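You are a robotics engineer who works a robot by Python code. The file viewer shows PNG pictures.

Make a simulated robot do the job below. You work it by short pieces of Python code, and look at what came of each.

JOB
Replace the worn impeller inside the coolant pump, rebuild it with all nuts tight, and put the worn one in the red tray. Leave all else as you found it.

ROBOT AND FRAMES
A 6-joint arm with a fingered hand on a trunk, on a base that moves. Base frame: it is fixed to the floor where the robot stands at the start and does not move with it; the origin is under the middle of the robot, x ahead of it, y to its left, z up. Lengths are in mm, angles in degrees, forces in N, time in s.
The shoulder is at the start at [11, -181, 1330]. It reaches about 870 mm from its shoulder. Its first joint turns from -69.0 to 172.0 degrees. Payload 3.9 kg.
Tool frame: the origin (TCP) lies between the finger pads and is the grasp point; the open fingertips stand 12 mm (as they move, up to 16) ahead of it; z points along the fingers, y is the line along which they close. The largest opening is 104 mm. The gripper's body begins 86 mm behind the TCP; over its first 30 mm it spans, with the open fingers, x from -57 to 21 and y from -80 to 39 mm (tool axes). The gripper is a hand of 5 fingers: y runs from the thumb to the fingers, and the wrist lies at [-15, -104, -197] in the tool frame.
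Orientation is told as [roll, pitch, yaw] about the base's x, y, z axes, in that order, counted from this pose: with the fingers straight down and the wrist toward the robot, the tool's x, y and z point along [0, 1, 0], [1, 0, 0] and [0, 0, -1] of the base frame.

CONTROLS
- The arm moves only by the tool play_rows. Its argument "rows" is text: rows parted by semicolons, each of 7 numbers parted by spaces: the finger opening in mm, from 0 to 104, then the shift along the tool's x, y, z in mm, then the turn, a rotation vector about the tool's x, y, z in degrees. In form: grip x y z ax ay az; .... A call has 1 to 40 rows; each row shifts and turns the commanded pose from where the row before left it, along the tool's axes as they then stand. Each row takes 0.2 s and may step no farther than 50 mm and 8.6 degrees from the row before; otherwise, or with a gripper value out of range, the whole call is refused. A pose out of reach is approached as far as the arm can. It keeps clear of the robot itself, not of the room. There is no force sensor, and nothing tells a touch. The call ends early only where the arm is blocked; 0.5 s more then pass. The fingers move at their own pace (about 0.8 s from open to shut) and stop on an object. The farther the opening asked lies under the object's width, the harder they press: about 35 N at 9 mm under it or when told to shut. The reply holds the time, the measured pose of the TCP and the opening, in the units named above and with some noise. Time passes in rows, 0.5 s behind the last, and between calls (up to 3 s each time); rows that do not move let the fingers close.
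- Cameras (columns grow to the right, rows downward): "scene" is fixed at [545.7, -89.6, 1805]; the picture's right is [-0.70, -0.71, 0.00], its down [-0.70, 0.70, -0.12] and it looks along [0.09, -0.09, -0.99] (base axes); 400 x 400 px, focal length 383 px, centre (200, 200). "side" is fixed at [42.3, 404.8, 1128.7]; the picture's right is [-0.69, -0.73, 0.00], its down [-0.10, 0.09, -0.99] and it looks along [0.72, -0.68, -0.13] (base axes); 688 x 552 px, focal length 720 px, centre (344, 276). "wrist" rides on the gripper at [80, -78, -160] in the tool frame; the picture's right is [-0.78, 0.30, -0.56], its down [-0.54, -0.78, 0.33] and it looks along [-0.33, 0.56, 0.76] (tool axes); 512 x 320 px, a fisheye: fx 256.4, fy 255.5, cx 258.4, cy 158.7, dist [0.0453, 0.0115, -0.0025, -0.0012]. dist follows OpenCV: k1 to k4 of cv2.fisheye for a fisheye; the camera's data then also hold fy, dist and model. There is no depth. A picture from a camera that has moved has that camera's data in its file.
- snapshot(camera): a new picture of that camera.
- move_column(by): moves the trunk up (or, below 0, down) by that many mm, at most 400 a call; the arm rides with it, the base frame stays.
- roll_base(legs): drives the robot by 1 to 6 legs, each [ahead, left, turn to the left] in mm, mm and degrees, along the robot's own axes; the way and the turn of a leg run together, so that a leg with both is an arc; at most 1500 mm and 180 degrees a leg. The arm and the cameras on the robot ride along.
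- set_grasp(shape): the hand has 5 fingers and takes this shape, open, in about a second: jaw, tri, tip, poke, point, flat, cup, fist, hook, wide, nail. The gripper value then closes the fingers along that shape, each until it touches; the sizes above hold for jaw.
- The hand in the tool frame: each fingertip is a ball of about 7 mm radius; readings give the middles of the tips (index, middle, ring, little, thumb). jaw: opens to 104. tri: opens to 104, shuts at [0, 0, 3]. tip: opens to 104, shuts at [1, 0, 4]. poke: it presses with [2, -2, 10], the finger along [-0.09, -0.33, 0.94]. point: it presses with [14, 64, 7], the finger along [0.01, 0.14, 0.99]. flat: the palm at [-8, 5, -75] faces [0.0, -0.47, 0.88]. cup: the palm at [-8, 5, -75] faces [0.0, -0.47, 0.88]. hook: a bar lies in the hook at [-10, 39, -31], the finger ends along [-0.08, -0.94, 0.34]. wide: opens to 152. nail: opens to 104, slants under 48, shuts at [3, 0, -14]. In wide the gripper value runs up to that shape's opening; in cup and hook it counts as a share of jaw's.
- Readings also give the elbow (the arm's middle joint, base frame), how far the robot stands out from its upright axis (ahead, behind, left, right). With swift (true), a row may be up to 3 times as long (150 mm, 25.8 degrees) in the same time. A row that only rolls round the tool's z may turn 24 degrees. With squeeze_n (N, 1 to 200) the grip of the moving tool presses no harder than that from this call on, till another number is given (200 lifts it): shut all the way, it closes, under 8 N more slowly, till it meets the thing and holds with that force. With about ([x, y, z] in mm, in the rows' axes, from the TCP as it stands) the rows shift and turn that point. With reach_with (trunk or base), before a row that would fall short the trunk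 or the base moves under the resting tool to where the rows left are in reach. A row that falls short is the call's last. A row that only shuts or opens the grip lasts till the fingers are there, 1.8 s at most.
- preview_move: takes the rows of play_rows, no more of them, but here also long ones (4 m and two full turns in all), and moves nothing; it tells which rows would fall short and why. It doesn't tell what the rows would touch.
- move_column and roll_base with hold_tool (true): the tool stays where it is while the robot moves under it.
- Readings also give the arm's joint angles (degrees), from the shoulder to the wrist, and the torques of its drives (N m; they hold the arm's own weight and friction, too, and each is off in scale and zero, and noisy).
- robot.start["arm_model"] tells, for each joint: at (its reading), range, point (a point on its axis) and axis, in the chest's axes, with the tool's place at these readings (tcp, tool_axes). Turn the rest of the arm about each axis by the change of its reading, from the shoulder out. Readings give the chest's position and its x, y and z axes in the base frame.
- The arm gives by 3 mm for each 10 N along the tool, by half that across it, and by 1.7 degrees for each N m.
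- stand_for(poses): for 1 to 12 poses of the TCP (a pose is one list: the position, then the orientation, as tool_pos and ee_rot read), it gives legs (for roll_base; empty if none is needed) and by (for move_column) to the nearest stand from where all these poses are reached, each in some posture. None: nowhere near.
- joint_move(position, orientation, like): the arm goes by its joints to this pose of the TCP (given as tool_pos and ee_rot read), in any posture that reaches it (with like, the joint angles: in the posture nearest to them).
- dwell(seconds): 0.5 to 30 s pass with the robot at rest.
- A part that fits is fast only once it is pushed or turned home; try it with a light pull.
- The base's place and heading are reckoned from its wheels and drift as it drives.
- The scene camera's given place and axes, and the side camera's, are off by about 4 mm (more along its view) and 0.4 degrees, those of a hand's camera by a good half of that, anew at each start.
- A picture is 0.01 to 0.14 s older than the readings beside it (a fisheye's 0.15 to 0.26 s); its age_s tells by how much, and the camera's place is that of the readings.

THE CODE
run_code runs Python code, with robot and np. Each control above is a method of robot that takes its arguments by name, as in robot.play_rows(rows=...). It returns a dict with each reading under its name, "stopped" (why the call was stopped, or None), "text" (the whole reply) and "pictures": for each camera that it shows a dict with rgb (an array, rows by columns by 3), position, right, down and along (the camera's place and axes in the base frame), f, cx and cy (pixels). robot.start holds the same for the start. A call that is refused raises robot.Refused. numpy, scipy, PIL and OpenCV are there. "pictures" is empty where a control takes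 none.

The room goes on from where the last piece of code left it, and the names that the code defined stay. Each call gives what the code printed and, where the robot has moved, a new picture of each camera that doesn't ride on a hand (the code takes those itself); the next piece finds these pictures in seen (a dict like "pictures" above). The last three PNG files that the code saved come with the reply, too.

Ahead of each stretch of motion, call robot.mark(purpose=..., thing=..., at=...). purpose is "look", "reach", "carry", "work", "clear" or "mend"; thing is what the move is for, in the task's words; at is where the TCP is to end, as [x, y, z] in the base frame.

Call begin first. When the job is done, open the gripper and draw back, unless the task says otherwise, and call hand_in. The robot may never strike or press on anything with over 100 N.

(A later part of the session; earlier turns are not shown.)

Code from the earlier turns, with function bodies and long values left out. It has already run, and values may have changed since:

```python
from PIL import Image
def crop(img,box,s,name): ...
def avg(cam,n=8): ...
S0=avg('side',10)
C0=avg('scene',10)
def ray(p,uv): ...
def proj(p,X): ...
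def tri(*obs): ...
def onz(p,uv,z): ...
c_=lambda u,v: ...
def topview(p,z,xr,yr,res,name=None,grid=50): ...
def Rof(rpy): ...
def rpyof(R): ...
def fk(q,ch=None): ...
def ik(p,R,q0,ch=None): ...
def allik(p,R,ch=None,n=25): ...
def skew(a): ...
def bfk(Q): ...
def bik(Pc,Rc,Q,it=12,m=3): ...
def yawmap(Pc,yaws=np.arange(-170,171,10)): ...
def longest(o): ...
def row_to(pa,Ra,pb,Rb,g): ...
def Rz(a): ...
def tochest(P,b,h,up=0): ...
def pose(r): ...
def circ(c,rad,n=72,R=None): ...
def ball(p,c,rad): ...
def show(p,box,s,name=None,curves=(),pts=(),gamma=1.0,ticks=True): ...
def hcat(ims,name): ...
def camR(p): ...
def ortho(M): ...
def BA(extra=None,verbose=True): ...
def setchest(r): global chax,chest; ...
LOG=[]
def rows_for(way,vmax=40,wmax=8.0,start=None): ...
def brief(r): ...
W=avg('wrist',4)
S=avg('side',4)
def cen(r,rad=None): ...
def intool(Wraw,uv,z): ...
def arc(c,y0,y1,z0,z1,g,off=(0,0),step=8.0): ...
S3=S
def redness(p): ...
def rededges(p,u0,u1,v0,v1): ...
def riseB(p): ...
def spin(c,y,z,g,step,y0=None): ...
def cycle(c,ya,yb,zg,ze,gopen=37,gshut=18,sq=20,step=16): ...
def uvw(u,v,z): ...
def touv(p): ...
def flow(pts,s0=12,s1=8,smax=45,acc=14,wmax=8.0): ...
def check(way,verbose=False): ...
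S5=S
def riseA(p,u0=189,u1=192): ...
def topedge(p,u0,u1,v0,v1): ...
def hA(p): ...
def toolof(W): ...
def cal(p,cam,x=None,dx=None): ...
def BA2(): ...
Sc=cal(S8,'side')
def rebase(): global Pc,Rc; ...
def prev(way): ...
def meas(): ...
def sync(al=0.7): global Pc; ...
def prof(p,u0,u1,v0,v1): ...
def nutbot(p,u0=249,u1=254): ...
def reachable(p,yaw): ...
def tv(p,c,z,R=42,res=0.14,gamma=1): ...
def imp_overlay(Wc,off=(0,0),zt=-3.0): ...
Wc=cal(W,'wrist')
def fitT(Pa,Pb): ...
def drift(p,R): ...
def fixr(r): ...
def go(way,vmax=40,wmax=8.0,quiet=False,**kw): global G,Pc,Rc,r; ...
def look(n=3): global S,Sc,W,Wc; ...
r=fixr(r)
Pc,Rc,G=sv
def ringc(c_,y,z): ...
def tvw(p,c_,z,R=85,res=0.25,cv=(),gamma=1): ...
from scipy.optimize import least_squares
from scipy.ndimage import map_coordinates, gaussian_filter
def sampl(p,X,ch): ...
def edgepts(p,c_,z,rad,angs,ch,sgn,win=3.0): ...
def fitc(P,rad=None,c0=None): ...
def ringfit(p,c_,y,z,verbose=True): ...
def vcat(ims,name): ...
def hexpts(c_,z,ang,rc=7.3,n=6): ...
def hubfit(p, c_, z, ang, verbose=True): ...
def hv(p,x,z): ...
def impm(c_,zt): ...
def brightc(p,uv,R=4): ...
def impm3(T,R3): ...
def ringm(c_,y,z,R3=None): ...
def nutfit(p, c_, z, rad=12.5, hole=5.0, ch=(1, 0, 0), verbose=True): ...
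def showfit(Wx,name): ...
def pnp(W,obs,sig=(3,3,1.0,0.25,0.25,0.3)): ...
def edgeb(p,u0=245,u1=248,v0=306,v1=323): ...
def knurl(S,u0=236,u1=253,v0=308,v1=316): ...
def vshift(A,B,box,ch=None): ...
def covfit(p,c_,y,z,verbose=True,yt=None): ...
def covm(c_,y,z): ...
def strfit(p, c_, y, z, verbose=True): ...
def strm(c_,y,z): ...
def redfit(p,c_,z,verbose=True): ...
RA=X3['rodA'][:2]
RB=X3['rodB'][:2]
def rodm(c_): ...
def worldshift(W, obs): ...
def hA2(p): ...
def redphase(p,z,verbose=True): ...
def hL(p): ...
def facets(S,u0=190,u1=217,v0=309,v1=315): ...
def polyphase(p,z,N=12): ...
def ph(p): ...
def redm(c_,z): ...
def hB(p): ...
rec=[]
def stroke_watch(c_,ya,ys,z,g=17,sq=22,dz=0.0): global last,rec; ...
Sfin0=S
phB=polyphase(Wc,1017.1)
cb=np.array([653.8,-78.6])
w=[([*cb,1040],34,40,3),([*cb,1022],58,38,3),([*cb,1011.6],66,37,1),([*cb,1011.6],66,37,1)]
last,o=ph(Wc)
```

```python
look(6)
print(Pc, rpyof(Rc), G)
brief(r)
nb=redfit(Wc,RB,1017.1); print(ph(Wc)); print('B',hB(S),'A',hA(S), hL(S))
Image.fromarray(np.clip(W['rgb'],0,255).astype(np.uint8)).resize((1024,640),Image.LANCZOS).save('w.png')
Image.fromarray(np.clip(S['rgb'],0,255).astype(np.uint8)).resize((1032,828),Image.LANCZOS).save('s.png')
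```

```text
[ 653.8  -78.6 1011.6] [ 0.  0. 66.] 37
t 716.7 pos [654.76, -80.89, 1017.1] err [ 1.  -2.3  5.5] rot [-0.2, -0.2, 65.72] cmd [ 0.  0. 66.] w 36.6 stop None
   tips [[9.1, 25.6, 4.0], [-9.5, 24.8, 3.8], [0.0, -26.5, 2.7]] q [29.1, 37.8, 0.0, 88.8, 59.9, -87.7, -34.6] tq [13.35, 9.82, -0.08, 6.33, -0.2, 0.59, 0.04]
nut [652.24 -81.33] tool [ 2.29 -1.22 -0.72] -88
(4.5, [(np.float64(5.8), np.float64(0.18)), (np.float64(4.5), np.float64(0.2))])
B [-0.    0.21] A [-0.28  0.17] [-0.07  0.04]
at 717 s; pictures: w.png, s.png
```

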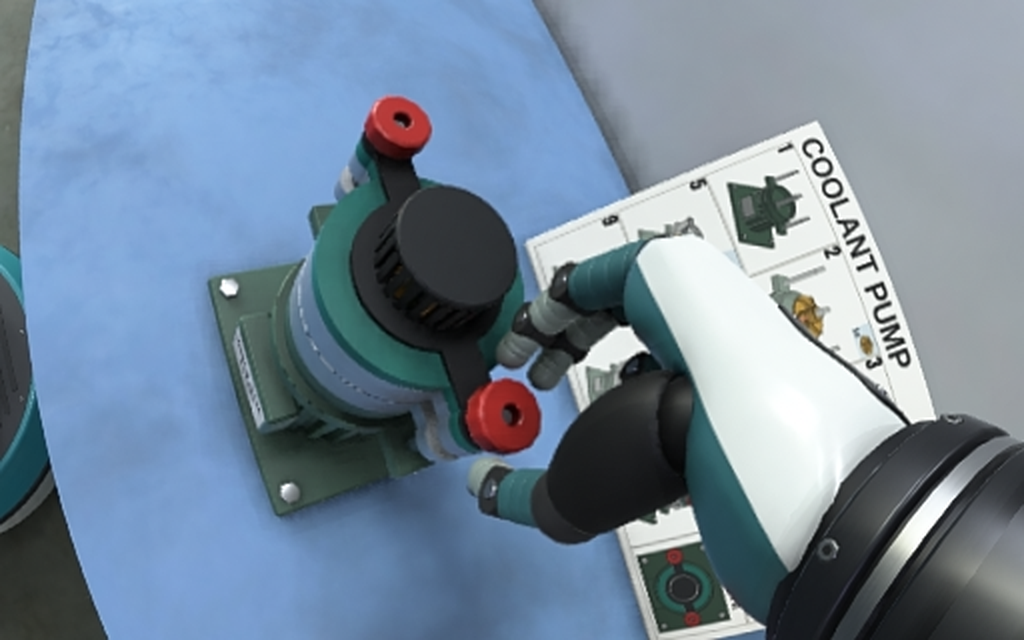

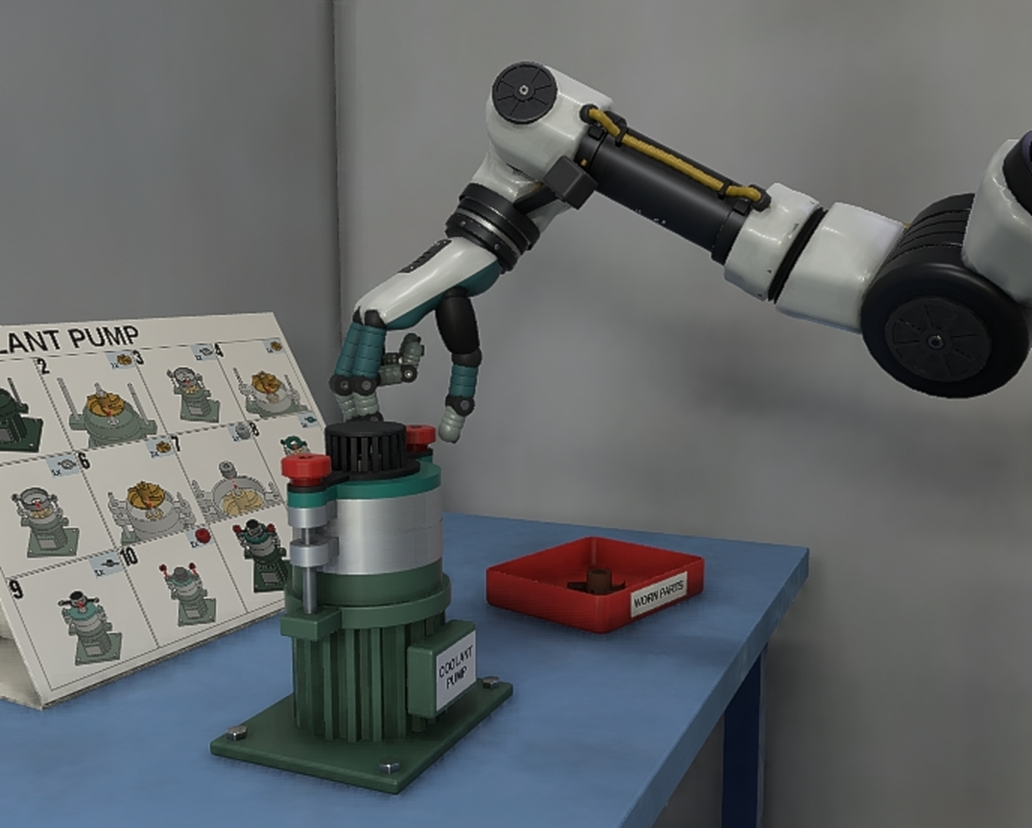

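```python
robot.mark(purpose='work', thing='tighten the right red nut', at=[652.1,-79.2,1010.5])
cb=np.array([652.1,-79.2]); z=1010.3; last=5.4
go([([*cb,z],66,30,1),([*cb,z],66,12,1),([*cb,z],66,12,1),([*cb,z],60,12,1),([*cb,z],52,12,1),([*cb,z],52,12,1)],squeeze_n=32)
cen(r); look(6); p_,o=ph(Wc); print(o,'B',hB(S),'A',hA(S),hL(S)); redfit(Wc,RB,1017.1)
Wn1=Wc; Sn1=S
Image.fromarray(np.clip(W['rgb'],0,255).astype(np.uint8)[130:290,190:350]).resize((800,800),Image.LANCZOS).save('w.png')
```

```text
t 718.6 pos [648.56, -81.36, 1014.4] err [-3.5 -2.2  4.1] rot [0.3, -0.2, 52.02] cmd [ 0.  0. 52.] w 20.1 stop None
   tips [[8.8, 17.3, 2.9], [-8.8, 19.1, 3.3], [-2.5, -16.9, 2.3]] q [24.4, 37.5, 0.0, 95.2, 51.9, -83.4, -18.8] tq [12.85, 9.18, 0.22, 5.98, -0.43, 1.0, 0.07]
   grasp centre tool [-1.7  1.8] rad 11.7 world [ 651.   -81.  1011.6]
[(np.float64(5.0), np.float64(0.2)), (np.float64(5.2), np.float64(0.17))] B [-0.1   0.07] A [-0.52 -0.54] [-0.24 -0.3 ]
nut [651.07 -80.66] tool [-0.43  1.49 -2.42] -76
at 719 s; pictures: scene, side, w.png
```

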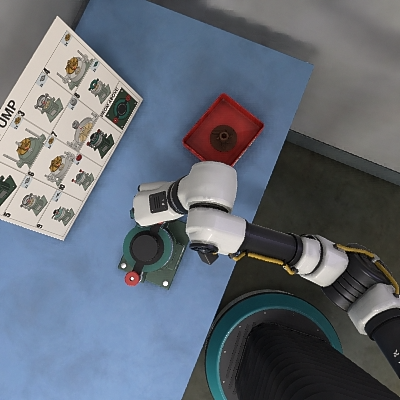

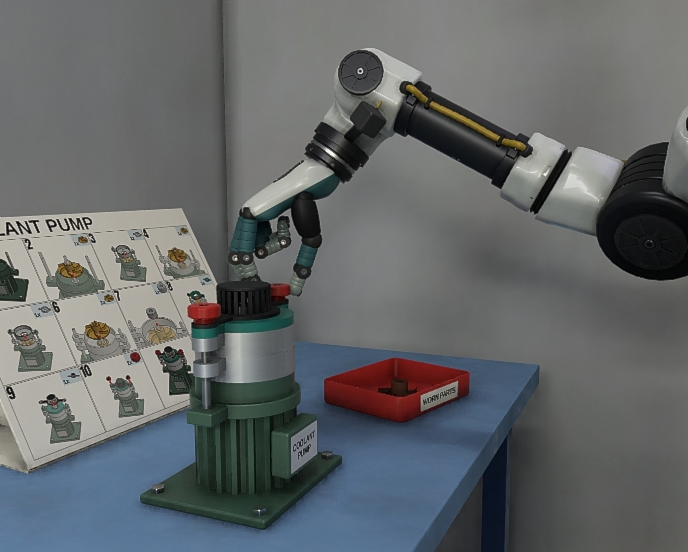

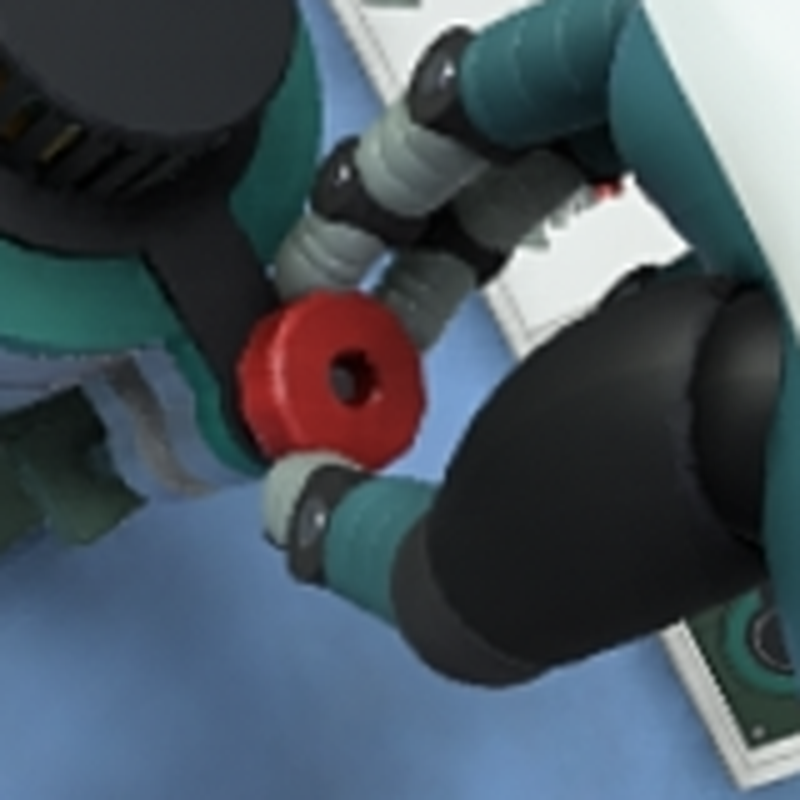

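```python
go([([*cb,z],46,12,1),([*cb,z],40,12,1),([*cb,z],40,12,1)],squeeze_n=32)
cen(r); look(6); p_,o=ph(Wc); print(o,'B',hB(S),'A',hA(S),hL(S)); redfit(Wc,RB,1017.1)
Wn2=Wc; Sn2=S
Image.fromarray(np.clip(W['rgb'],0,255).astype(np.uint8)[130:290,190:350]).resize((800,800),Image.LANCZOS).save('w.png')
```

```text
t 719.7 pos [649.56, -81.56, 1015.0] err [-2.5 -2.4  4.7] rot [0.3, -0.2, 40.52] cmd [ 0.  0. 40.] w 19.5 stop None
   tips [[9.4, 16.7, 3.4], [-11.0, 18.0, 3.1], [-5.7, -17.0, 1.7]] q [22.0, 35.8, 0.0, 98.9, 43.1, -82.0, -6.7] tq [13.75, 10.09, 0.26, 4.54, -1.42, 1.05, 0.16]
   grasp centre tool [-1.8  1.5] rad 11.9 world [ 651.9  -82.  1012.3]
[(np.float64(5.0), np.float64(0.13)), (np.float64(3.6), np.float64(0.12))] B [-0.13  0.06] A [-0.52 -0.57] [-0.28 -0.29]
nut [650.42 -81.08] tool [-0.8   1.15 -2.56] -78
at 720 s; pictures: scene, side, w.png
```

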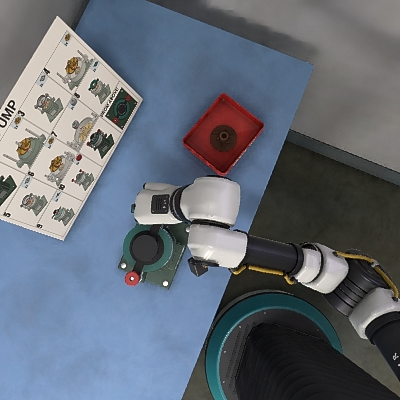

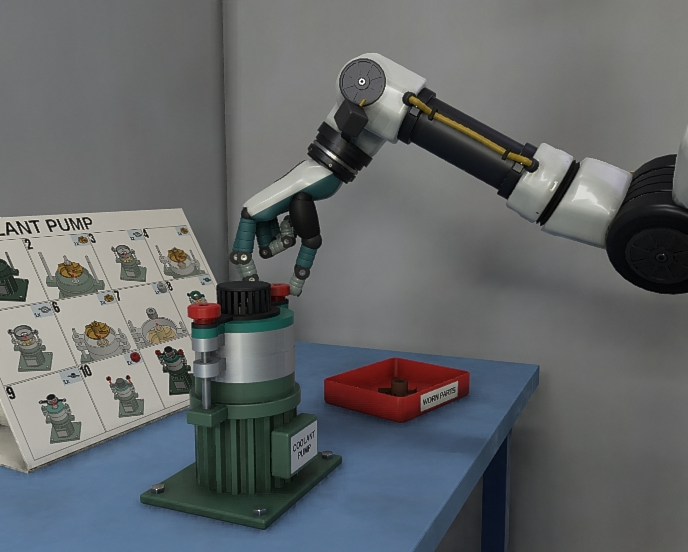

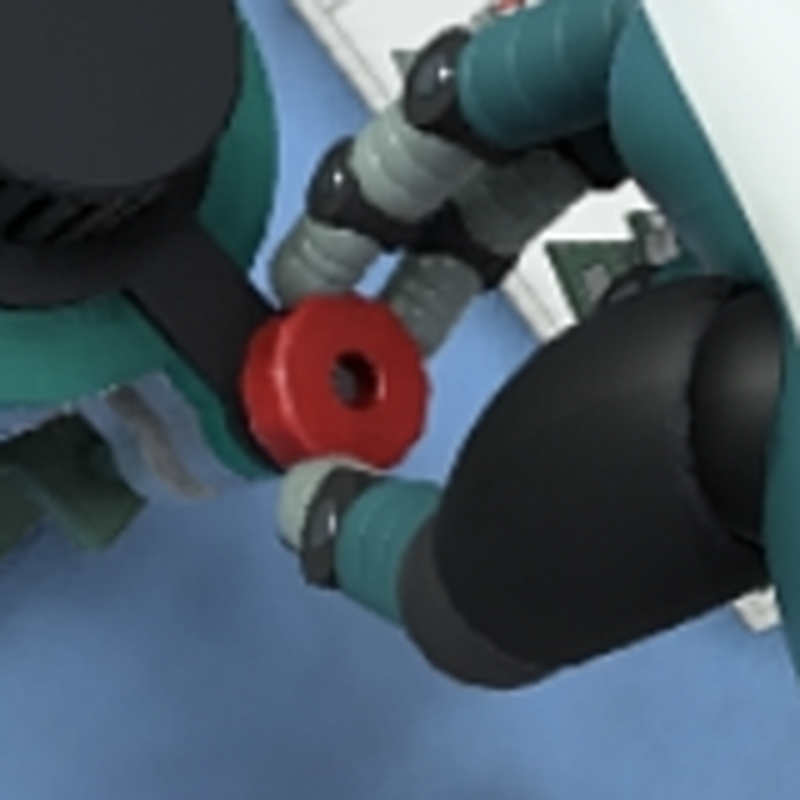

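```python
def cr_(p,b,k=6): return Image.fromarray(np.clip(p['rgb'],0,255).astype(np.uint8)[b[1]:b[3],b[0]:b[2]]).resize(((b[2]-b[0])*k,(b[3]-b[1])*k),Image.BICUBIC)
b=(180,270,310,420)
ims=[cr_(p,b,4) for p in (S0,Sfin0,Sn2)]
im=Image.new('RGB',(sum(i.width for i in ims),ims[0].height)); x0=0
for i in ims: im.paste(i,(x0,0)); x0+=i.width
im.save('cmp.png')
def shift2(Pa,Pb,b):
    A=Pa['rgb'].astype(np.float32); B_=Pb['rgb'].astype(np.float32)
    yy,xx=np.mgrid[b[1]:b[3],b[0]:b[2]].astype(float)
    A=np.stack([gaussian_filter(A[...,c],0.7) for c in range(3)],-1); B_=np.stack([gaussian_filter(B_[...,c],0.7) for c in range(3)],-1)
    a=A[b[1]:b[3],b[0]:b[2]].reshape(-1,3)
    def res(x):
        bb=np.stack([map_coordinates(B_[...,c],[yy+x[1],xx+x[0]],order=3,mode='nearest') for c in range(3)],-1).reshape(-1,3)
        return (bb*x[2]+x[3]-a).ravel()
    return least_squares(res,[0.01,0.01,1,0],diff_step=None,x_scale=[1,1,.1,5]).x[:2].round(2)
for nm_,b in dict(nutA=(184,298,218,322),cage=(222,284,262,312),label=(268,412,320,480),base=(140,480,340,530),ears=(192,335,226,380),coverband=(230,312,292,335),tray=(322,356,472,422),card=(0,215,150,330)).items():
    print(nm_,[shift2(S0,p,b) for p in (Sfin0,Sn1,Sn2)])
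```

```text
nutA [array([0.12, 0.12]), array([0.14, 0.28]), array([0.11, 0.23])]
cage [array([0.19, 0.07]), array([0.02, 0.01]), array([0.22, 0.27])]
label [array([-0.01,  0.  ]), array([0.01, 0.01]), array([0.  , 0.01])]
base [array([-0.02,  0.02]), array([0.01, 0.01]), array([0.01, 0.01])]
ears [array([0.14, 0.15]), array([0.15, 0.13]), array([0.11, 0.11])]
coverband [array([0.03, 0.14]), array([0.08, 0.21]), array([0.04, 0.19])]
tray [array([-0.01,  0.04]), array([-0.02,  0.09]), array([-0.  ,  0.05])]
card [array([0., 0.]), array([0., 0.]), array([ 0., -0.])]
at 720 s; pictures: cmp.png
```

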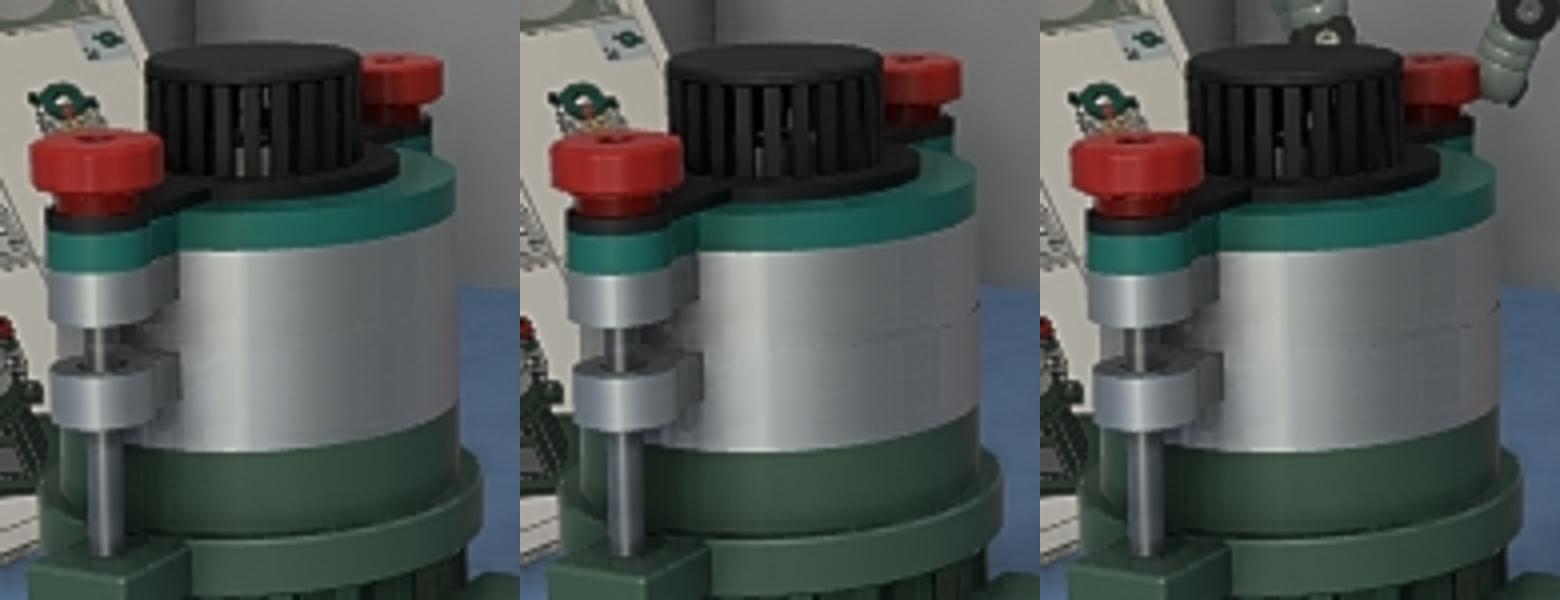

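```python
print(len(LOG))
for i,(p_c,R_c,g_c,rr_) in enumerate(LOG):
    if g_c<26 and (np.linalg.norm(p_c[:2]-RB)<12 or np.linalg.norm(p_c[:2]-RA)<12) and p_c[2]<1030:
        yc=rpyof(R_c)[2]; ft_=rr_['fingertips']
        print(i,rr_['time'],'A' if p_c[1]>0 else 'B',p_c.round(1),'yaw',round(yc,1),'dyaw',round(rr_['ee_rot'][2]-yc,2),'err',(np.array(rr_['tool_pos'])-p_c).round(1),'g',g_c,'w',rr_['width'],'tips x',ft_[0][0],ft_[1][0],ft_[4][0],'tq',rr_['joint torques'][4:])
```

```text
.4 1018.3] yaw 102.0 dyaw 0.1 err [-0.3  0.5 -0.4] g 18 w 22.3 tips x 8.4 -9.4 0.2 tq [0.57, 0.7, -0.01]
27 118.2 A [ 601.9   47.4 1018.6] yaw 102.0 dyaw -0.3 err [ 1.3 -0.8  0.3] g 18 w 22.4 tips x 9.0 -8.9 0.3 tq [1.28, 1.2, 0.01]
28 123.9 A [ 601.9   47.4 1019.1] yaw 102.0 dyaw -0.0 err [0.3 0.7 0. ] g 18 w 20.3 tips x 8.4 -8.2 1.6 tq [0.73, 0.42, 0.14]
29 129.8 A [ 601.9   47.4 1019.7] yaw 102.0 dyaw 0.3 err [ 1.3 -1.4 -0.2] g 18 w 22.6 tips x 9.4 -8.6 1.6 tq [0.77, 0.69, 0.02]
30 135.8 A [ 601.9   47.4 1020.1] yaw 102.0 dyaw -0.1 err [ 1.  -1.7 -0.3] g 18 w 21.7 tips x 9.4 -8.6 0.4 tq [0.81, 1.0, 0.04]
31 141.7 A [ 601.9   47.4 1021. ] yaw 102.0 dyaw 0.2 err [ 0.4 -0.1 -0.1] g 18 w 21.9 tips x 9.0 -8.5 1.7 tq [1.02, 0.9, -0.01]
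32 147.6 A [ 601.9   47.4 1021.4] yaw 102.0 dyaw -0.0 err [ 1.7 -0.7  0.7] g 18 w 21.7 tips x 8.7 -9.6 1.7 tq [1.27, 1.03, -0.01]
33 153.6 A [ 601.9   47.4 1021.9] yaw 102.0 dyaw -0.0 err [-0.1  0.2  2.5] g 18 w 21.8 tips x 9.2 -9.4 1.6 tq [0.77, 0.16, 0.15]
186 543.8 A [ 603.    45.7 1020. ] yaw 102.0 dyaw -0.58 err [-0.9  0.4  3.8] g 18 w 22.0 tips x 8.6 -7.8 0.3 tq [-0.03, 0.55, 0.0]
187 544.6 A [ 603.    45.7 1016.4] yaw 102.0 dyaw -0.58 err [-0.7 -1.3  3.9] g 18 w 22.6 tips x 8.9 -7.8 0.3 tq [0.07, 0.58, -0.05]
188 548.7 A [ 600.8   46.4 1015.8] yaw -42.0 dyaw -0.48 err [-0.7 -2.1  4.5] g 18 w 22.3 tips x 8.9 -8.6 0.3 tq [-1.04, 0.17, 0.02]
189 554.4 A [ 602.4   46.5 1015.4] yaw -42.0 dyaw -0.48 err [-1.9 -2.7  3.4] g 18 w 21.9 tips x 8.0 -8.1 -1.5 tq [-1.38, 0.78, 0.09]
190 560.1 A [ 602.4   46.5 1014.9] yaw -42.0 dyaw -0.28 err [-2.3 -1.8  3.3] g 18 w 22.2 tips x 7.9 -8.8 -1.5 tq [-1.43, 1.31, 0.23]
191 566.0 A [ 602.4   46.5 1014.4] yaw -42.0 dyaw -0.58 err [-0.6 -0.3  3.2] g 18 w 22.7 tips x 8.2 -8.7 -0.9 tq [-1.5, 0.8, 0.18]
192 572.1 A [ 602.4   46.5 1013.9] yaw -42.0 dyaw -0.58 err [-1.  -1.5  2.4] g 18 w 22.0 tips x 8.9 -8.5 -0.9 tq [-1.45, 1.02, 0.18]
193 578.0 A [ 602.4   46.5 1014.1] yaw -42.0 dyaw -0.68 err [-1.3 -1.8  2.7] g 18 w 22.7 tips x 9.0 -8.4 0.0 tq [-1.16, 0.54, 0.05]
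194 583.9 A [ 602.4   46.5 1013.6] yaw -42.0 dyaw -0.58 err [-2.1 -2.3  3. ] g 18 w 21.8 tips x 9.6 -9.1 -1.8 tq [-1.07, 1.03, 0.19]
195 589.8 A [ 602.4   46.5 1013.1] yaw -42.0 dyaw -0.48 err [-0.8 -1.5  4. ] g 18 w 21.2 tips x 9.6 -8.9 -2.1 tq [-1.71, 1.04, 0.16]
196 595.7 A [ 602.4   46.5 1012.6] yaw -42.0 dyaw -0.38 err [-0.6 -0.3  1.8] g 18 w 21.7 tips x 9.6 -8.9 -1.4 tq [-1.32, 0.82, 0.17]
197 600.8 A [ 602.4   46.5 1012.2] yaw 30.0 dyaw -0.18 err [-2.2 -2.   2.5] g 18 w 22.8 tips x 9.2 -9.4 0.3 tq [-0.61, 1.25, 0.01]
198 601.8 A [ 602.4   46.5 1012.2] yaw 6.0 dyaw -0.28 err [-2.1 -1.5  2.7] g 18 w 21.4 tips x 9.7 -9.4 0.3 tq [-0.9, 1.56, 0.02]
199 602.8 A [ 602.4   46.5 1012.2] yaw -18.0 dyaw -0.38 err [-1.3 -1.5  3.4] g 18 w 22.5 tips x 9.2 -9.5 -0.4 tq [-1.28, 1.06, 0.04]
200 603.7 A [ 602.4   46.5 1012.2] yaw -42.0 dyaw -0.38 err [-0.9 -1.1  3.3] g 18 w 22.4 tips x 9.2 -9.5 -1.0 tq [-1.51, 1.26, 0.21]
201 608.2 A [ 602.4   46.5 1012. ] yaw 64.0 dyaw -0.28 err [-1.7 -2.2  3.6] g 17 w 20.9 tips x 9.1 -10.3 0.0 tq [-0.36, 1.01, 0.03]
202 609.0 A [ 602.4   46.5 1012. ] yaw 44.0 dyaw -0.38 err [-1.9 -2.1  3.6] g 17 w 21.5 tips x 8.7 -8.3 0.0 tq [-0.75, 0.91, 0.04]
203 609.7 A [ 602.4   46.5 1012. ] yaw 24.0 dyaw -0.48 err [-2.2 -1.9  3.5] g 17 w 21.4 tips x 9.0 -9.2 -1.2 tq [-0.96, 1.12, 0.05]
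204 610.6 A [ 602.4   46.5 1012. ] yaw 4.0 dyaw -0.48 err [-2.1 -1.9  3.5] g 17 w 21.4 tips x 9.0 -9.2 -1.2 tq [-1.28, 1.04, 0.09]
205 611.5 A [ 602.4   46.5 1012. ] yaw -16.0 dyaw -0.48 err [-2.1 -1.7  3.5] g 17 w 21.4 tips x 9.0 -9.3 -1.9 tq [-1.63, 0.95, 0.13]
206 612.3 A [ 602.4   46.5 1012. ] yaw -36.0 dyaw -0.28 err [-1.9 -0.3  2.2] g 17 w 21.4 tips x 9.0 -9.3 -1.9 tq [-1.45, 0.64, 0.15]
207 616.2 A [ 602.4   46.5 1011.9] yaw 64.0 dyaw -0.18 err [-2.  -0.7  2. ] g 17 w 22.3 tips x 9.1 -9.8 -0.3 tq [-0.74, 0.73, -0.07]
208 617.2 A [ 602.4   46.5 1011.9] yaw 44.0 dyaw -0.18 err [-2.1 -0.4  2. ] g 17 w 21.0 tips x 9.1 -9.4 -2.0 tq [-0.93, 0.81, 0.05]
209 618.0 A [ 602.4   46.5 1011.9] yaw 24.0 dyaw 0.02 err [-2.3 -0.3  2. ] g 17 w 21.8 tips x 8.9 -9.2 -3.3 tq [-1.3, 0.89, 0.1]
210 618.9 A [ 602.4   46.5 1011.9] yaw 4.0 dyaw -0.08 err [-2.2 -0.   1.8] g 17 w 22.0 tips x 8.9 -10.5 -3.3 tq [-1.96, 0.73, 0.1]
211 619.9 A [ 602.4   46.5 1011.9] yaw -16.0 dyaw -0.18 err [-0.3 -0.5  1.2] g 17 w 22.0 tips x 8.9 -10.5 -1.9 tq [-2.05, 0.57, 0.25]
212 623.8 A [ 602.4   46.5 1011.9] yaw 56.0 dyaw -0.08 err [-1.7 -2.2  1. ] g 16 w 19.7 tips x 9.0 -8.9 -3.6 tq [-0.98, 1.24, 0.09]
213 624.8 A [ 602.4   46.5 1011.9] yaw 38.0 dyaw 0.52 err [-3.2  0.5  1. ] g 16 w 20.9 tips x 9.0 -9.3 -3.9 tq [-1.71, 1.36, 0.11]
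219 635.8 B [ 654.4  -81.5 1029. ] yaw 84.0 dyaw -0.58 err [-1.2 -3.4  1.6] g 18 w 24.8 tips x 8.6 -8.8 0.0 tq [-0.15, 0.34, 0.04]
220 636.8 B [ 653.8  -80.2 1020.5] yaw 84.0 dyaw -0.58 err [-1.2 -2.8  2.7] g 18 w 24.8 tips x 8.1 -8.8 0.0 tq [-0.25, 0.42, -0.06]
221 637.4 B [ 653.8  -80.2 1016.8] yaw 84.0 dyaw -0.58 err [-1.3 -1.7  4.2] g 18 w 24.4 tips x 8.1 -9.9 1.4 tq [-0.21, 0.69, -0.03]
222 641.4 B [ 652.5  -77.5 1016.2] yaw -60.0 dyaw -0.38 err [-1.9 -3.   4.3] g 18 w 22.9 tips x 8.9 -8.1 -0.6 tq [-1.47, -0.27, -0.04]
223 647.2 B [ 653.7  -79.  1015.7] yaw -58.0 dyaw -0.48 err [-1.5 -2.1  4. ] g 18 w 22.5 tips x 9.1 -9.5 0.4 tq [-1.59, 1.21, 0.16]
224 654.2 B [ 653.7  -79.  1015.2] yaw -58.0 dyaw -0.48 err [-2.3 -2.3  5.2] g 18 w 21.2 tips x 9.1 -8.9 -1.6 tq [-1.53, 1.38, 0.27]
225 660.8 B [ 653.7  -79.  1014.7] yaw -58.0 dyaw -0.48 err [-1.4 -4.5  4.6] g 18 w 20.9 tips x 9.1 -9.1 -1.6 tq [-1.67, 0.91, 0.21]
226 667.5 B [ 653.7  -79.  1014.2] yaw -58.0 dyaw -0.38 err [-2.5 -3.1  3.1] g 18 w 21.3 tips x 7.9 -9.0 -0.5 tq [-1.81, 1.01, 0.25]
227 673.9 B [ 653.7  -79.  1013.7] yaw -58.0 dyaw -0.28 err [-2.1 -2.9  3.4] g 18 w 21.7 tips x 8.0 -9.3 -2.6 tq [-1.63, 0.76, 0.23]
228 680.8 B [ 653.7  -79.  1013.2] yaw -58.0 dyaw -0.58 err [-0.8 -1.8  3.5] g 18 w 22.2 tips x 9.5 -9.4 -1.2 tq [-1.34, 0.46, 0.14]
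229 690.6 B [ 653.4  -78.3 1012.7] yaw -58.0 dyaw -0.68 err [-1.4 -2.8  4.1] g 18 w 21.6 tips x 8.7 -9.0 -1.2 tq [-1.71, 0.8, 0.17]
230 695.1 B [ 653.4  -78.3 1012.7] yaw 62.0 dyaw -0.28 err [-1.5 -3.3  2.8] g 17 w 20.3 tips x 8.8 -9.2 0.4 tq [0.19, 1.32, 0.1]
231 696.0 B [ 653.4  -78.3 1012.6] yaw 38.0 dyaw -0.18 err [-1.9 -3.   2.9] g 17 w 21.0 tips x 8.8 -9.2 0.4 tq [-0.6, 1.47, 0.12]
232 696.9 B [ 653.4  -78.3 1012.5] yaw 14.0 dyaw -0.28 err [-3.3 -3.1  3. ] g 17 w 20.6 tips x 8.8 -9.2 0.0 tq [-0.88, 1.26, 0.19]
233 697.7 B [ 653.4  -78.3 1012.5] yaw -10.0 dyaw -0.08 err [-1.4 -2.3  3.6] g 17 w 20.6 tips x 8.8 -9.8 0.0 tq [-0.94, 1.31, 0.17]
234 698.5 B [ 653.4  -78.3 1012.4] yaw -34.0 dyaw -0.18 err [-1.5 -2.1  3.6] g 17 w 21.1 tips x 8.8 -9.8 0.7 tq [-1.49, 1.02, 0.15]
235 699.2 B [ 653.4  -78.3 1012.3] yaw -58.0 dyaw -0.28 err [-0.7 -0.8  2. ] g 17 w 21.3 tips x 8.8 -9.8 -0.3 tq [-1.43, 0.79, 0.13]
236 704.3 B [ 653.4  -78.3 1012.2] yaw 14.0 dyaw -0.28 err [-1.2 -4.5  3.4] g 17 w 20.2 tips x 9.1 -9.2 -0.9 tq [-0.67, 0.67, 0.13]
237 705.2 B [ 653.4  -78.3 1012.1] yaw -10.0 dyaw -0.08 err [-2.1 -5.   2.9] g 17 w 20.3 tips x 8.9 -9.2 -0.9 tq [-0.63, 1.17, 0.25]
238 706.0 B [ 653.4  -78.3 1012. ] yaw -34.0 dyaw 0.12 err [-1.1 -3.7  3.1] g 17 w 21.2 tips x 8.9 -9.2 -0.9 tq [-0.57, 1.44, 0.28]
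239 706.9 B [ 653.4  -78.3 1012. ] yaw -58.0 dyaw -0.28 err [-2.4 -3.6  3.4] g 17 w 20.4 tips x 8.9 -10.5 -0.4 tq [-1.22, 1.33, 0.32]
240 711.8 B [ 653.4  -77.9 1011.9] yaw 38.0 dyaw -0.08 err [-3.1 -1.4  3.8] g 17 w 21.4 tips x 8.9 -9.2 -4.1 tq [-1.62, 1.32, -0.01]
241 713.1 B [ 653.4  -77.9 1011.8] yaw 14.0 dyaw 0.02 err [-1.7 -2.3  5.6] g 17 w 21.3 tips x 9.4 -9.5 0.9 tq [-0.94, 0.62, 0.24]
244 718.6 B [ 652.1  -79.2 1010.3] yaw 52.0 dyaw 0.02 err [-3.5 -2.2  4.1] g 12 w 20.1 tips x 8.8 -8.8 -2.5 tq [-0.43, 1.0, 0.07]
245 719.7 B [ 652.1  -79.2 1010.3] yaw 40.0 dyaw 0.52 err [-2.5 -2.4  4.7] g 12 w 19.5 tips x 9.4 -11.0 -5.7 tq [-1.42, 1.05, 0.16]
at 720 s; pictures: none, as the robot has not moved
```

```python
for i,(p_c,R_c,g_c,rr_) in enumerate(LOG[:30]):
    if g_c<30 and (np.linalg.norm(p_c[:2]-RB)<12 or np.linalg.norm(p_c[:2]-RA)<12) and p_c[2]<1030:
        yc=rpyof(R_c)[2]; ft_=rr_['fingertips']
        print(i,rr_['time'],'A' if p_c[1]>0 else 'B',p_c.round(1),'yaw',round(yc,1),'dyaw',round(rr_['ee_rot'][2]-yc,2),'err',(np.array(rr_['tool_pos'])-p_c).round(1),'g',g_c,'w',rr_['width'],'tips x',ft_[0][0],ft_[1][0],ft_[4][0],'tq',rr_['joint torques'][4:])
def cw(p,b=(190,130,350,290),k=4): return Image.fromarray(np.clip(p['rgb'],0,255).astype(np.uint8)[b[1]:b[3],b[0]:b[2]]).resize(((b[2]-b[0])*k,(b[3]-b[1])*k),Image.LANCZOS)
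Image.fromarray(np.clip(Wn2['rgb'],0,255).astype(np.uint8)).resize((1536,960),Image.LANCZOS).save('w.png')
```

```text
1 10.5 B [ 653.8  -77.6 1016. ] yaw -45.0 dyaw 0.1 err [1.5 1.3 0.4] g 0 w 16.9 tips x 6.2 -3.7 -1.0 tq [-1.39, -0.79, -0.18]
2 14.1 B [ 651.1  -77.4 1017. ] yaw 75.0 dyaw 0.4 err [0.1 8.1 0.3] g 0 w 0.0 tips x 9.2 -10.2 13.9 tq [-2.96, -1.35, -0.19]
4 18.3 B [ 653.5  -78.  1016.5] yaw -45.0 dyaw 0.1 err [1.1 0.7 0.3] g 18 w 24.1 tips x 8.7 -8.6 -0.5 tq [-1.35, 0.38, 0.04]
5 19.8 B [ 654.   -78.3 1016.7] yaw -13.0 dyaw 0.2 err [-0.6  0.   0.7] g 18 w 20.5 tips x 8.5 -8.6 -0.5 tq [-0.96, 1.09, 0.04]
6 22.5 B [ 653.6  -78.4 1017.3] yaw 75.0 dyaw 0.1 err [-0.4 -0.5 -0.7] g 18 w 21.2 tips x 8.5 -9.1 0.6 tq [0.09, 1.12, -0.04]
7 28.0 B [ 653.6  -78.4 1019. ] yaw 78.0 dyaw 0.4 err [-1.   0.1 -0.5] g 18 w 21.0 tips x 9.9 -9.0 0.8 tq [-0.11, 1.16, 0.01]
8 33.8 B [ 653.4  -78.6 1019.2] yaw 78.0 dyaw 0.1 err [ 0.4  0.4 -0.8] g 18 w 21.4 tips x 9.1 -8.5 0.8 tq [0.71, 1.13, -0.01]
9 39.5 B [ 653.4  -78.6 1019.7] yaw 78.0 dyaw 0.1 err [-0.1  0.7 -0.5] g 18 w 20.6 tips x 9.1 -8.5 -0.2 tq [0.33, 0.93, -0.13]
10 45.2 B [ 653.4  -78.6 1020.2] yaw 78.0 dyaw 0.2 err [-0.1 -1.4 -0.5] g 18 w 21.7 tips x 8.8 -9.2 0.5 tq [0.42, 1.35, 0.0]
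11 50.8 B [ 653.4  -78.6 1020.6] yaw 78.0 dyaw 0.1 err [-0.5 -1.3 -0.7] g 18 w 22.2 tips x 9.5 -9.5 -0.4 tq [0.42, 1.45, -0.01]
12 56.3 B [ 653.3  -78.7 1021. ] yaw 88.0 dyaw 0.2 err [ 0.7  0.  -0.3] g 18 w 21.1 tips x 7.9 -8.1 0.8 tq [0.68, 0.77, -0.02]
13 62.0 B [ 653.3  -78.7 1021.7] yaw 88.0 dyaw 0.2 err [-0.7 -1.7  0. ] g 18 w 22.0 tips x 9.0 -9.6 1.4 tq [0.43, 1.2, -0.07]
14 67.9 B [ 653.3  -78.7 1022. ] yaw 88.0 dyaw 0.1 err [ 0.7 -1.1  0.4] g 18 w 21.4 tips x 7.8 -9.6 1.4 tq [0.9, 1.07, 0.05]
15 73.6 B [ 653.3  -78.7 1022.4] yaw 88.0 dyaw 0.1 err [-0.9 -0.4 -0.1] g 18 w 21.8 tips x 9.4 -9.6 0.1 tq [0.53, 0.4, 0.04]
16 79.5 B [ 653.3  -78.7 1022.9] yaw 88.0 dyaw 0.4 err [-0.1 -0.9  1.7] g 18 w 21.7 tips x 9.4 -9.6 1.5 tq [0.54, 0.71, 0.05]
21 91.9 A [ 601.7   47.6 1014.8] yaw -38.0 dyaw 0.0 err [1.3 1.2 0.8] g 18 w 23.1 tips x 8.7 -8.8 1.3 tq [-1.63, -0.3, -0.12]
22 93.2 A [ 601.7   47.6 1014.8] yaw -14.0 dyaw -0.2 err [1.1 1.  1.1] g 18 w 22.3 tips x 8.7 -7.7 0.0 tq [-1.33, 0.33, -0.14]
23 95.1 A [ 601.9   47.4 1015.8] yaw 100.0 dyaw -0.1 err [-1.3 -0.8  1. ] g 18 w 22.6 tips x 9.2 -8.3 0.0 tq [0.5, 0.94, -0.09]
24 101.0 A [ 601.9   47.4 1017.4] yaw 100.0 dyaw 0.2 err [ 0.8 -0.5  0. ] g 18 w 21.9 tips x 9.3 -10.3 1.2 tq [0.64, 0.81, 0.02]
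25 106.8 A [ 601.9   47.4 1018.1] yaw 102.0 dyaw 0.1 err [ 0.3 -1.5  0.1] g 18 w 22.2 tips x 8.8 -9.9 1.2 tq [0.94, 1.02, 0.1]
26 112.5 A [ 601.9   47.4 1018.3] yaw 102.0 dyaw 0.1 err [-0.3  0.5 -0.4] g 18 w 22.3 tips x 8.4 -9.4 0.2 tq [0.57, 0.7, -0.01]
27 118.2 A [ 601.9   47.4 1018.6] yaw 102.0 dyaw -0.3 err [ 1.3 -0.8  0.3] g 18 w 22.4 tips x 9.0 -8.9 0.3 tq [1.28, 1.2, 0.01]
28 123.9 A [ 601.9   47.4 1019.1] yaw 102.0 dyaw -0.0 err [0.3 0.7 0. ] g 18 w 20.3 tips x 8.4 -8.2 1.6 tq [0.73, 0.42, 0.14]
29 129.8 A [ 601.9   47.4 1019.7] yaw 102.0 dyaw 0.3 err [ 1.3 -1.4 -0.2] g 18 w 22.6 tips x 9.4 -8.6 1.6 tq [0.77, 0.69, 0.02]
at 720 s; pictures: w.png
```

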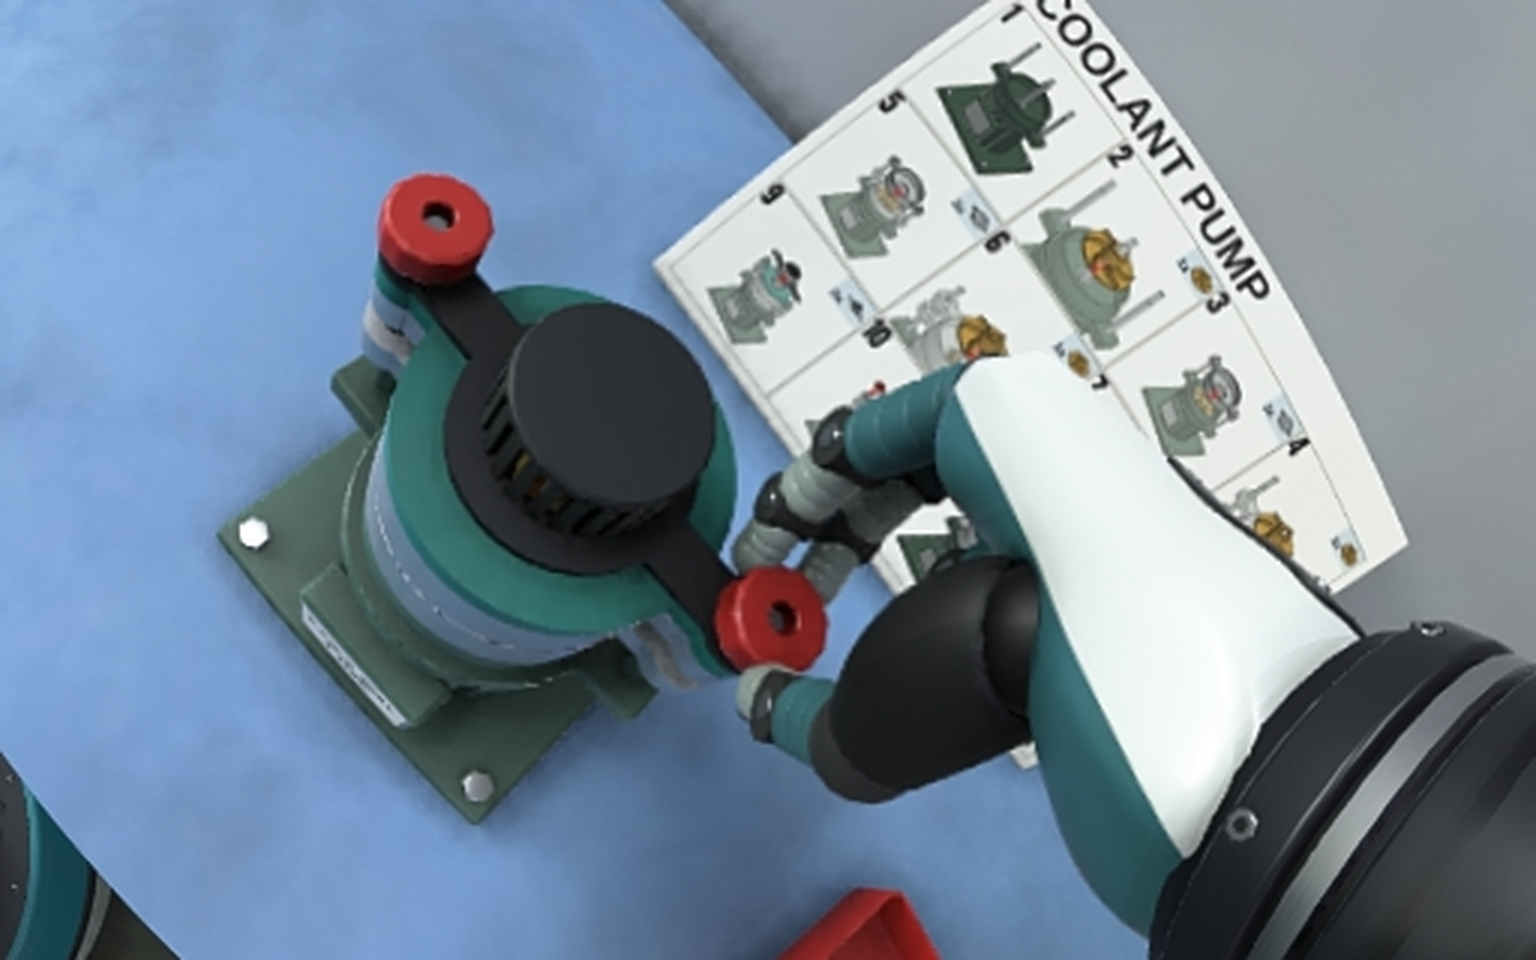

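```python
for nm_ in ['S1','S2','S3','S5','S8','S9','Sa','Sb','Sfin0','Sn1','Sn2']:
    p=globals()[nm_]
    t_=p.get('r',{}).get('time') if isinstance(p.get('r',{}),dict) else None
    try: print(nm_,t_,'nutA',shift2(S0,p,(184,298,218,322)),'cage',shift2(S0,p,(222,284,262,312)),'ears',shift2(S0,p,(192,335,226,380)),'band',shift2(S0,p,(230,312,292,335)),'hL',hL(p),'hB',hB(p))
    except Exception as e: print(nm_,e)
b=(180,250,310,400)
ims=[cr_(p,b,4) for p in (S0,S3,S5)]
im=Image.new('RGB',(sum(i.width for i in ims),ims[0].height)); x0=0
for i in ims: im.paste(i,(x0,0)); x0+=i.width
im.save('cmp.png')
```

```text
S1 None nutA [0.   0.01] cage [-0.   -0.01] ears [-0.    0.01] band [ 0.02 -0.01] hL [-0.03  0.04] hB [-0.02  0.02]
S2 None nutA [0.01 0.  ] cage [ 0.   -0.02] ears [0.01 0.01] band [0.05 0.01] hL [-0.    0.03] hB [-0.36  0.04]
S3 None nutA [-0.07 -0.01] cage [-0.3  -0.02] ears [-0.    0.03] band [0.   0.03] hL [0.01 0.03] hB [0.09 0.36]
S5 83.0 nutA [-0.14 -0.02] cage [-0.39 -0.01] ears [-0.    0.03] band [-0.02  0.02] hL [0.01 0.01] hB None
S8 174.5 nutA [-0.01  0.05] cage [0.35 0.07] ears [0.01 0.01] band [-0.09  0.35] hL None hB [ 4.06 14.56]
S9 188.7 nutA [0.02 0.04] cage [ 0.02 -0.05] ears [0.01 0.01] band [0.1  1.65] hL None hB None
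Sa 637.4 nutA [0.1  0.12] cage [0.77 0.03] ears [0.28 0.32] band [0.04 0.01] hL [-0.19 -0.39] hB [4.71 5.03]
Sb 641.4 nutA [0.25 0.22] cage [ 0.76 -0.  ] ears [0.3  0.31] band [0.09 0.05] hL [-0.43 -0.38] hB [4.28 4.57]
Sfin0 715.0 nutA [0.12 0.12] cage [0.19 0.07] ears [0.14 0.15] band [0.03 0.14] hL [-0.14  0.03] hB [0.07 0.26]
Sn1 718.6 nutA [0.14 0.28] cage [0.02 0.01] ears [0.15 0.13] band [0.08 0.21] hL [-0.24 -0.3 ] hB [-0.1   0.07]
Sn2 719.7 nutA [0.11 0.23] cage [0.22 0.27] ears [0.11 0.11] band [0.04 0.19] hL [-0.28 -0.29] hB [-0.13  0.06]
at 720 s; pictures: cmp.png
```

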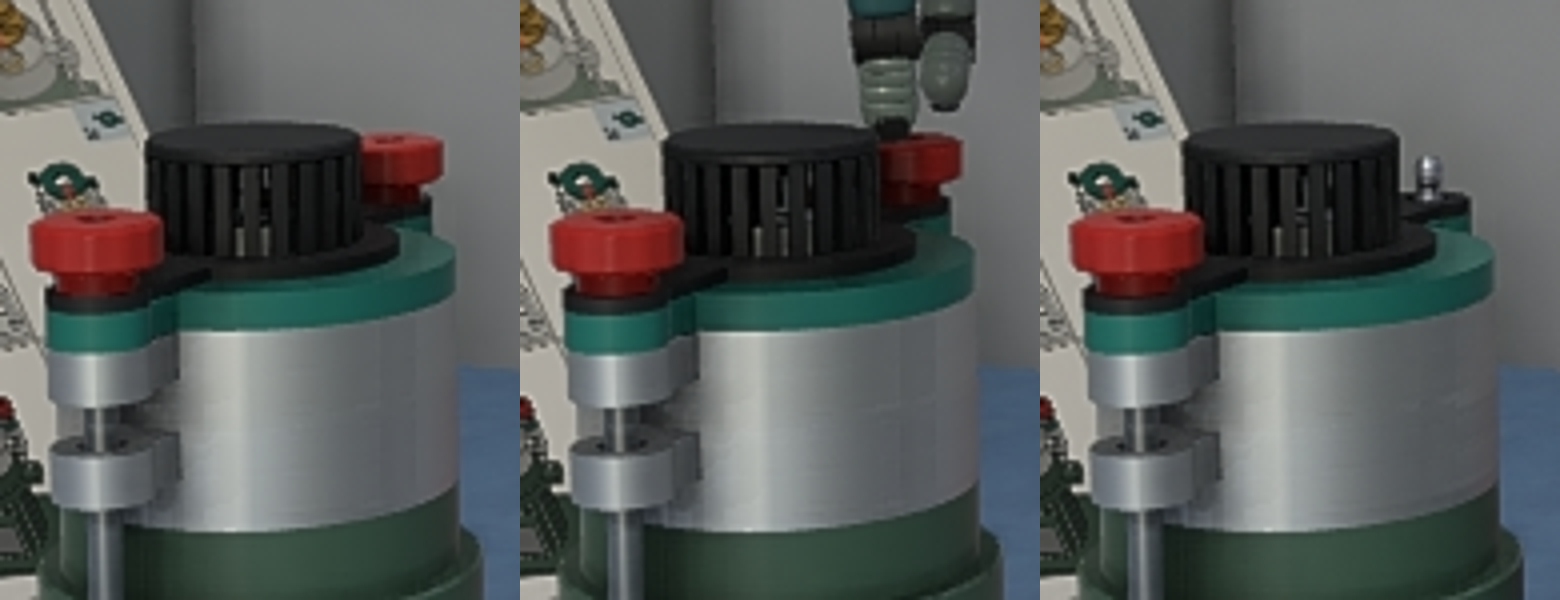

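```python
robot.mark(purpose='clear', thing='let go of the right red nut and draw back from the pump', at=[520,-170,1150])
c_=np.array([653.2,-79.0])
w0=[([*c_,1010.5],40,38,1),([*c_,1011],40,38,1)]
# plan the lift from the opened pose
sv_=(Pc.copy(),Rc.copy(),G)
Pc=np.array([*c_,1011.]); G=38
w1=flow([([*c_,1035],40,40),([650,-81,1070],40,50),([600,-115,1125],35,70),([520,-170,1150],30,80)],s0=8,s1=8)
Pc,Rc,G=sv_
w=w0+w1
ok=check(w) and prev(w); print(ok,len(w))
if ok:
    go(w,squeeze_n=32); look(8); C=avg('scene',6)
    print('B',hB(S),'A',hA(S),hL(S))
    for nm_,b in dict(nutA=(184,298,218,322),nutB=(270,280,294,298),cage=(222,284,262,312),label=(268,412,320,480),base=(140,480,340,530),ears=(192,335,226,380),coverband=(230,312,292,335),tray=(322,356,472,422),card=(0,215,150,330)).items():
        print(nm_,shift2(S0,S,b))
    b=(180,270,310,420)
    ims=[cr_(p,b,5) for p in (S0,S)]
    im=Image.new('RGB',(sum(i.width for i in ims),ims[0].height)); x0=0
    for i in ims: im.paste(i,(x0,0)); x0+=i.width
    im.save('cmp.png')
    ims=[cr_(p,(0,0,400,400),2) for p in (C0,C)]
    im=Image.new('RGB',(sum(i.width for i in ims),ims[0].height)); x0=0
    for i in ims: im.paste(i,(x0,0)); x0+=i.width
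    im.save('cmp2.png')
    Image.fromarray(np.clip(W['rgb'],0,255).astype(np.uint8)).resize((1024,640),Image.LANCZOS).save('w.png')
```

```text
check rows 10 err 106.6 sv 3 qmin [ -4.  35.  97.  42. -90.  -8.] qmax [ 26.  99. 136.  77. -53.  39.] elbow zmin [ 302. -237. 1091.]
False 10
at 720 s; pictures: none, as the robot has not moved
```

```python
def plan(pts):
    global Pc,Rc,G
    sv_=(Pc.copy(),Rc.copy(),G)
    Pc=np.array([*c_,1011.]); G=38
    try: w1=flow(pts,s0=8,s1=8)
    finally: Pc,Rc,G=sv_
    return w0+w1
for end,ye in [([600,-190,1090],20),([600,-190,1100],0),([580,-200,1090],0),([620,-210,1100],10),([640,-200,1110],10),([560,-180,1080],10)]:
    pts=[([*c_,1035],40,40),([651,-86,1060],36,48),(list((np.array([651,-86,1070])+end)/2+[0,0,5]),(36+ye)/2,62),(end,ye,80)]
    print(end,ye); w=plan(pts); 
    if check(w): prev(w)
```

```text
[600, -190, 1090] 20
check rows 9 err 56.2 sv 16 qmin [-14.  35.  97.  42. -87.  -8.] qmax [ 25.  93. 119.  64. -47.  42.] elbow zmin [ 302. -237. 1091.]
[600, -190, 1100] 0
check rows 10 err 31.5 sv 6 qmin [-16.  35.  97.  42. -87.  -8.] qmax [ 25.  96. 122.  52. -58.  73.] elbow zmin [ 302. -237. 1091.]
[580, -200, 1090] 0
check rows 10 err 63.5 sv 9 qmin [-16.  35.  97.  42. -87.  -8.] qmax [ 25.  92. 126.  52. -59.  68.] elbow zmin [ 302. -237. 1091.]
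[620, -210, 1100] 10
check rows 9 err 36.0 sv 5 qmin [ -6.  35.  97.  42. -87.  -8.] qmax [ 25.  85. 116.  59. -60.  47.] elbow zmin [ 302. -237. 1091.]
[640, -200, 1110] 10
check rows 9 err 0.0 sv 18 qmin [  6.  35.  97.  42. -87.  -8.] qmax [ 25.  72. 111.  53. -72.  38.] elbow zmin [ 302. -237. 1091.]
preview: every row is in reach
[560, -180, 1080] 10
check rows 9 err 90.4 sv 6 qmin [-21.  35.  97.  42. -87.  -8.] qmax [ 25.  95. 130.  55. -47.  65.] elbow zmin [ 302. -237. 1091.]
at 720 s; pictures: scene, side
```

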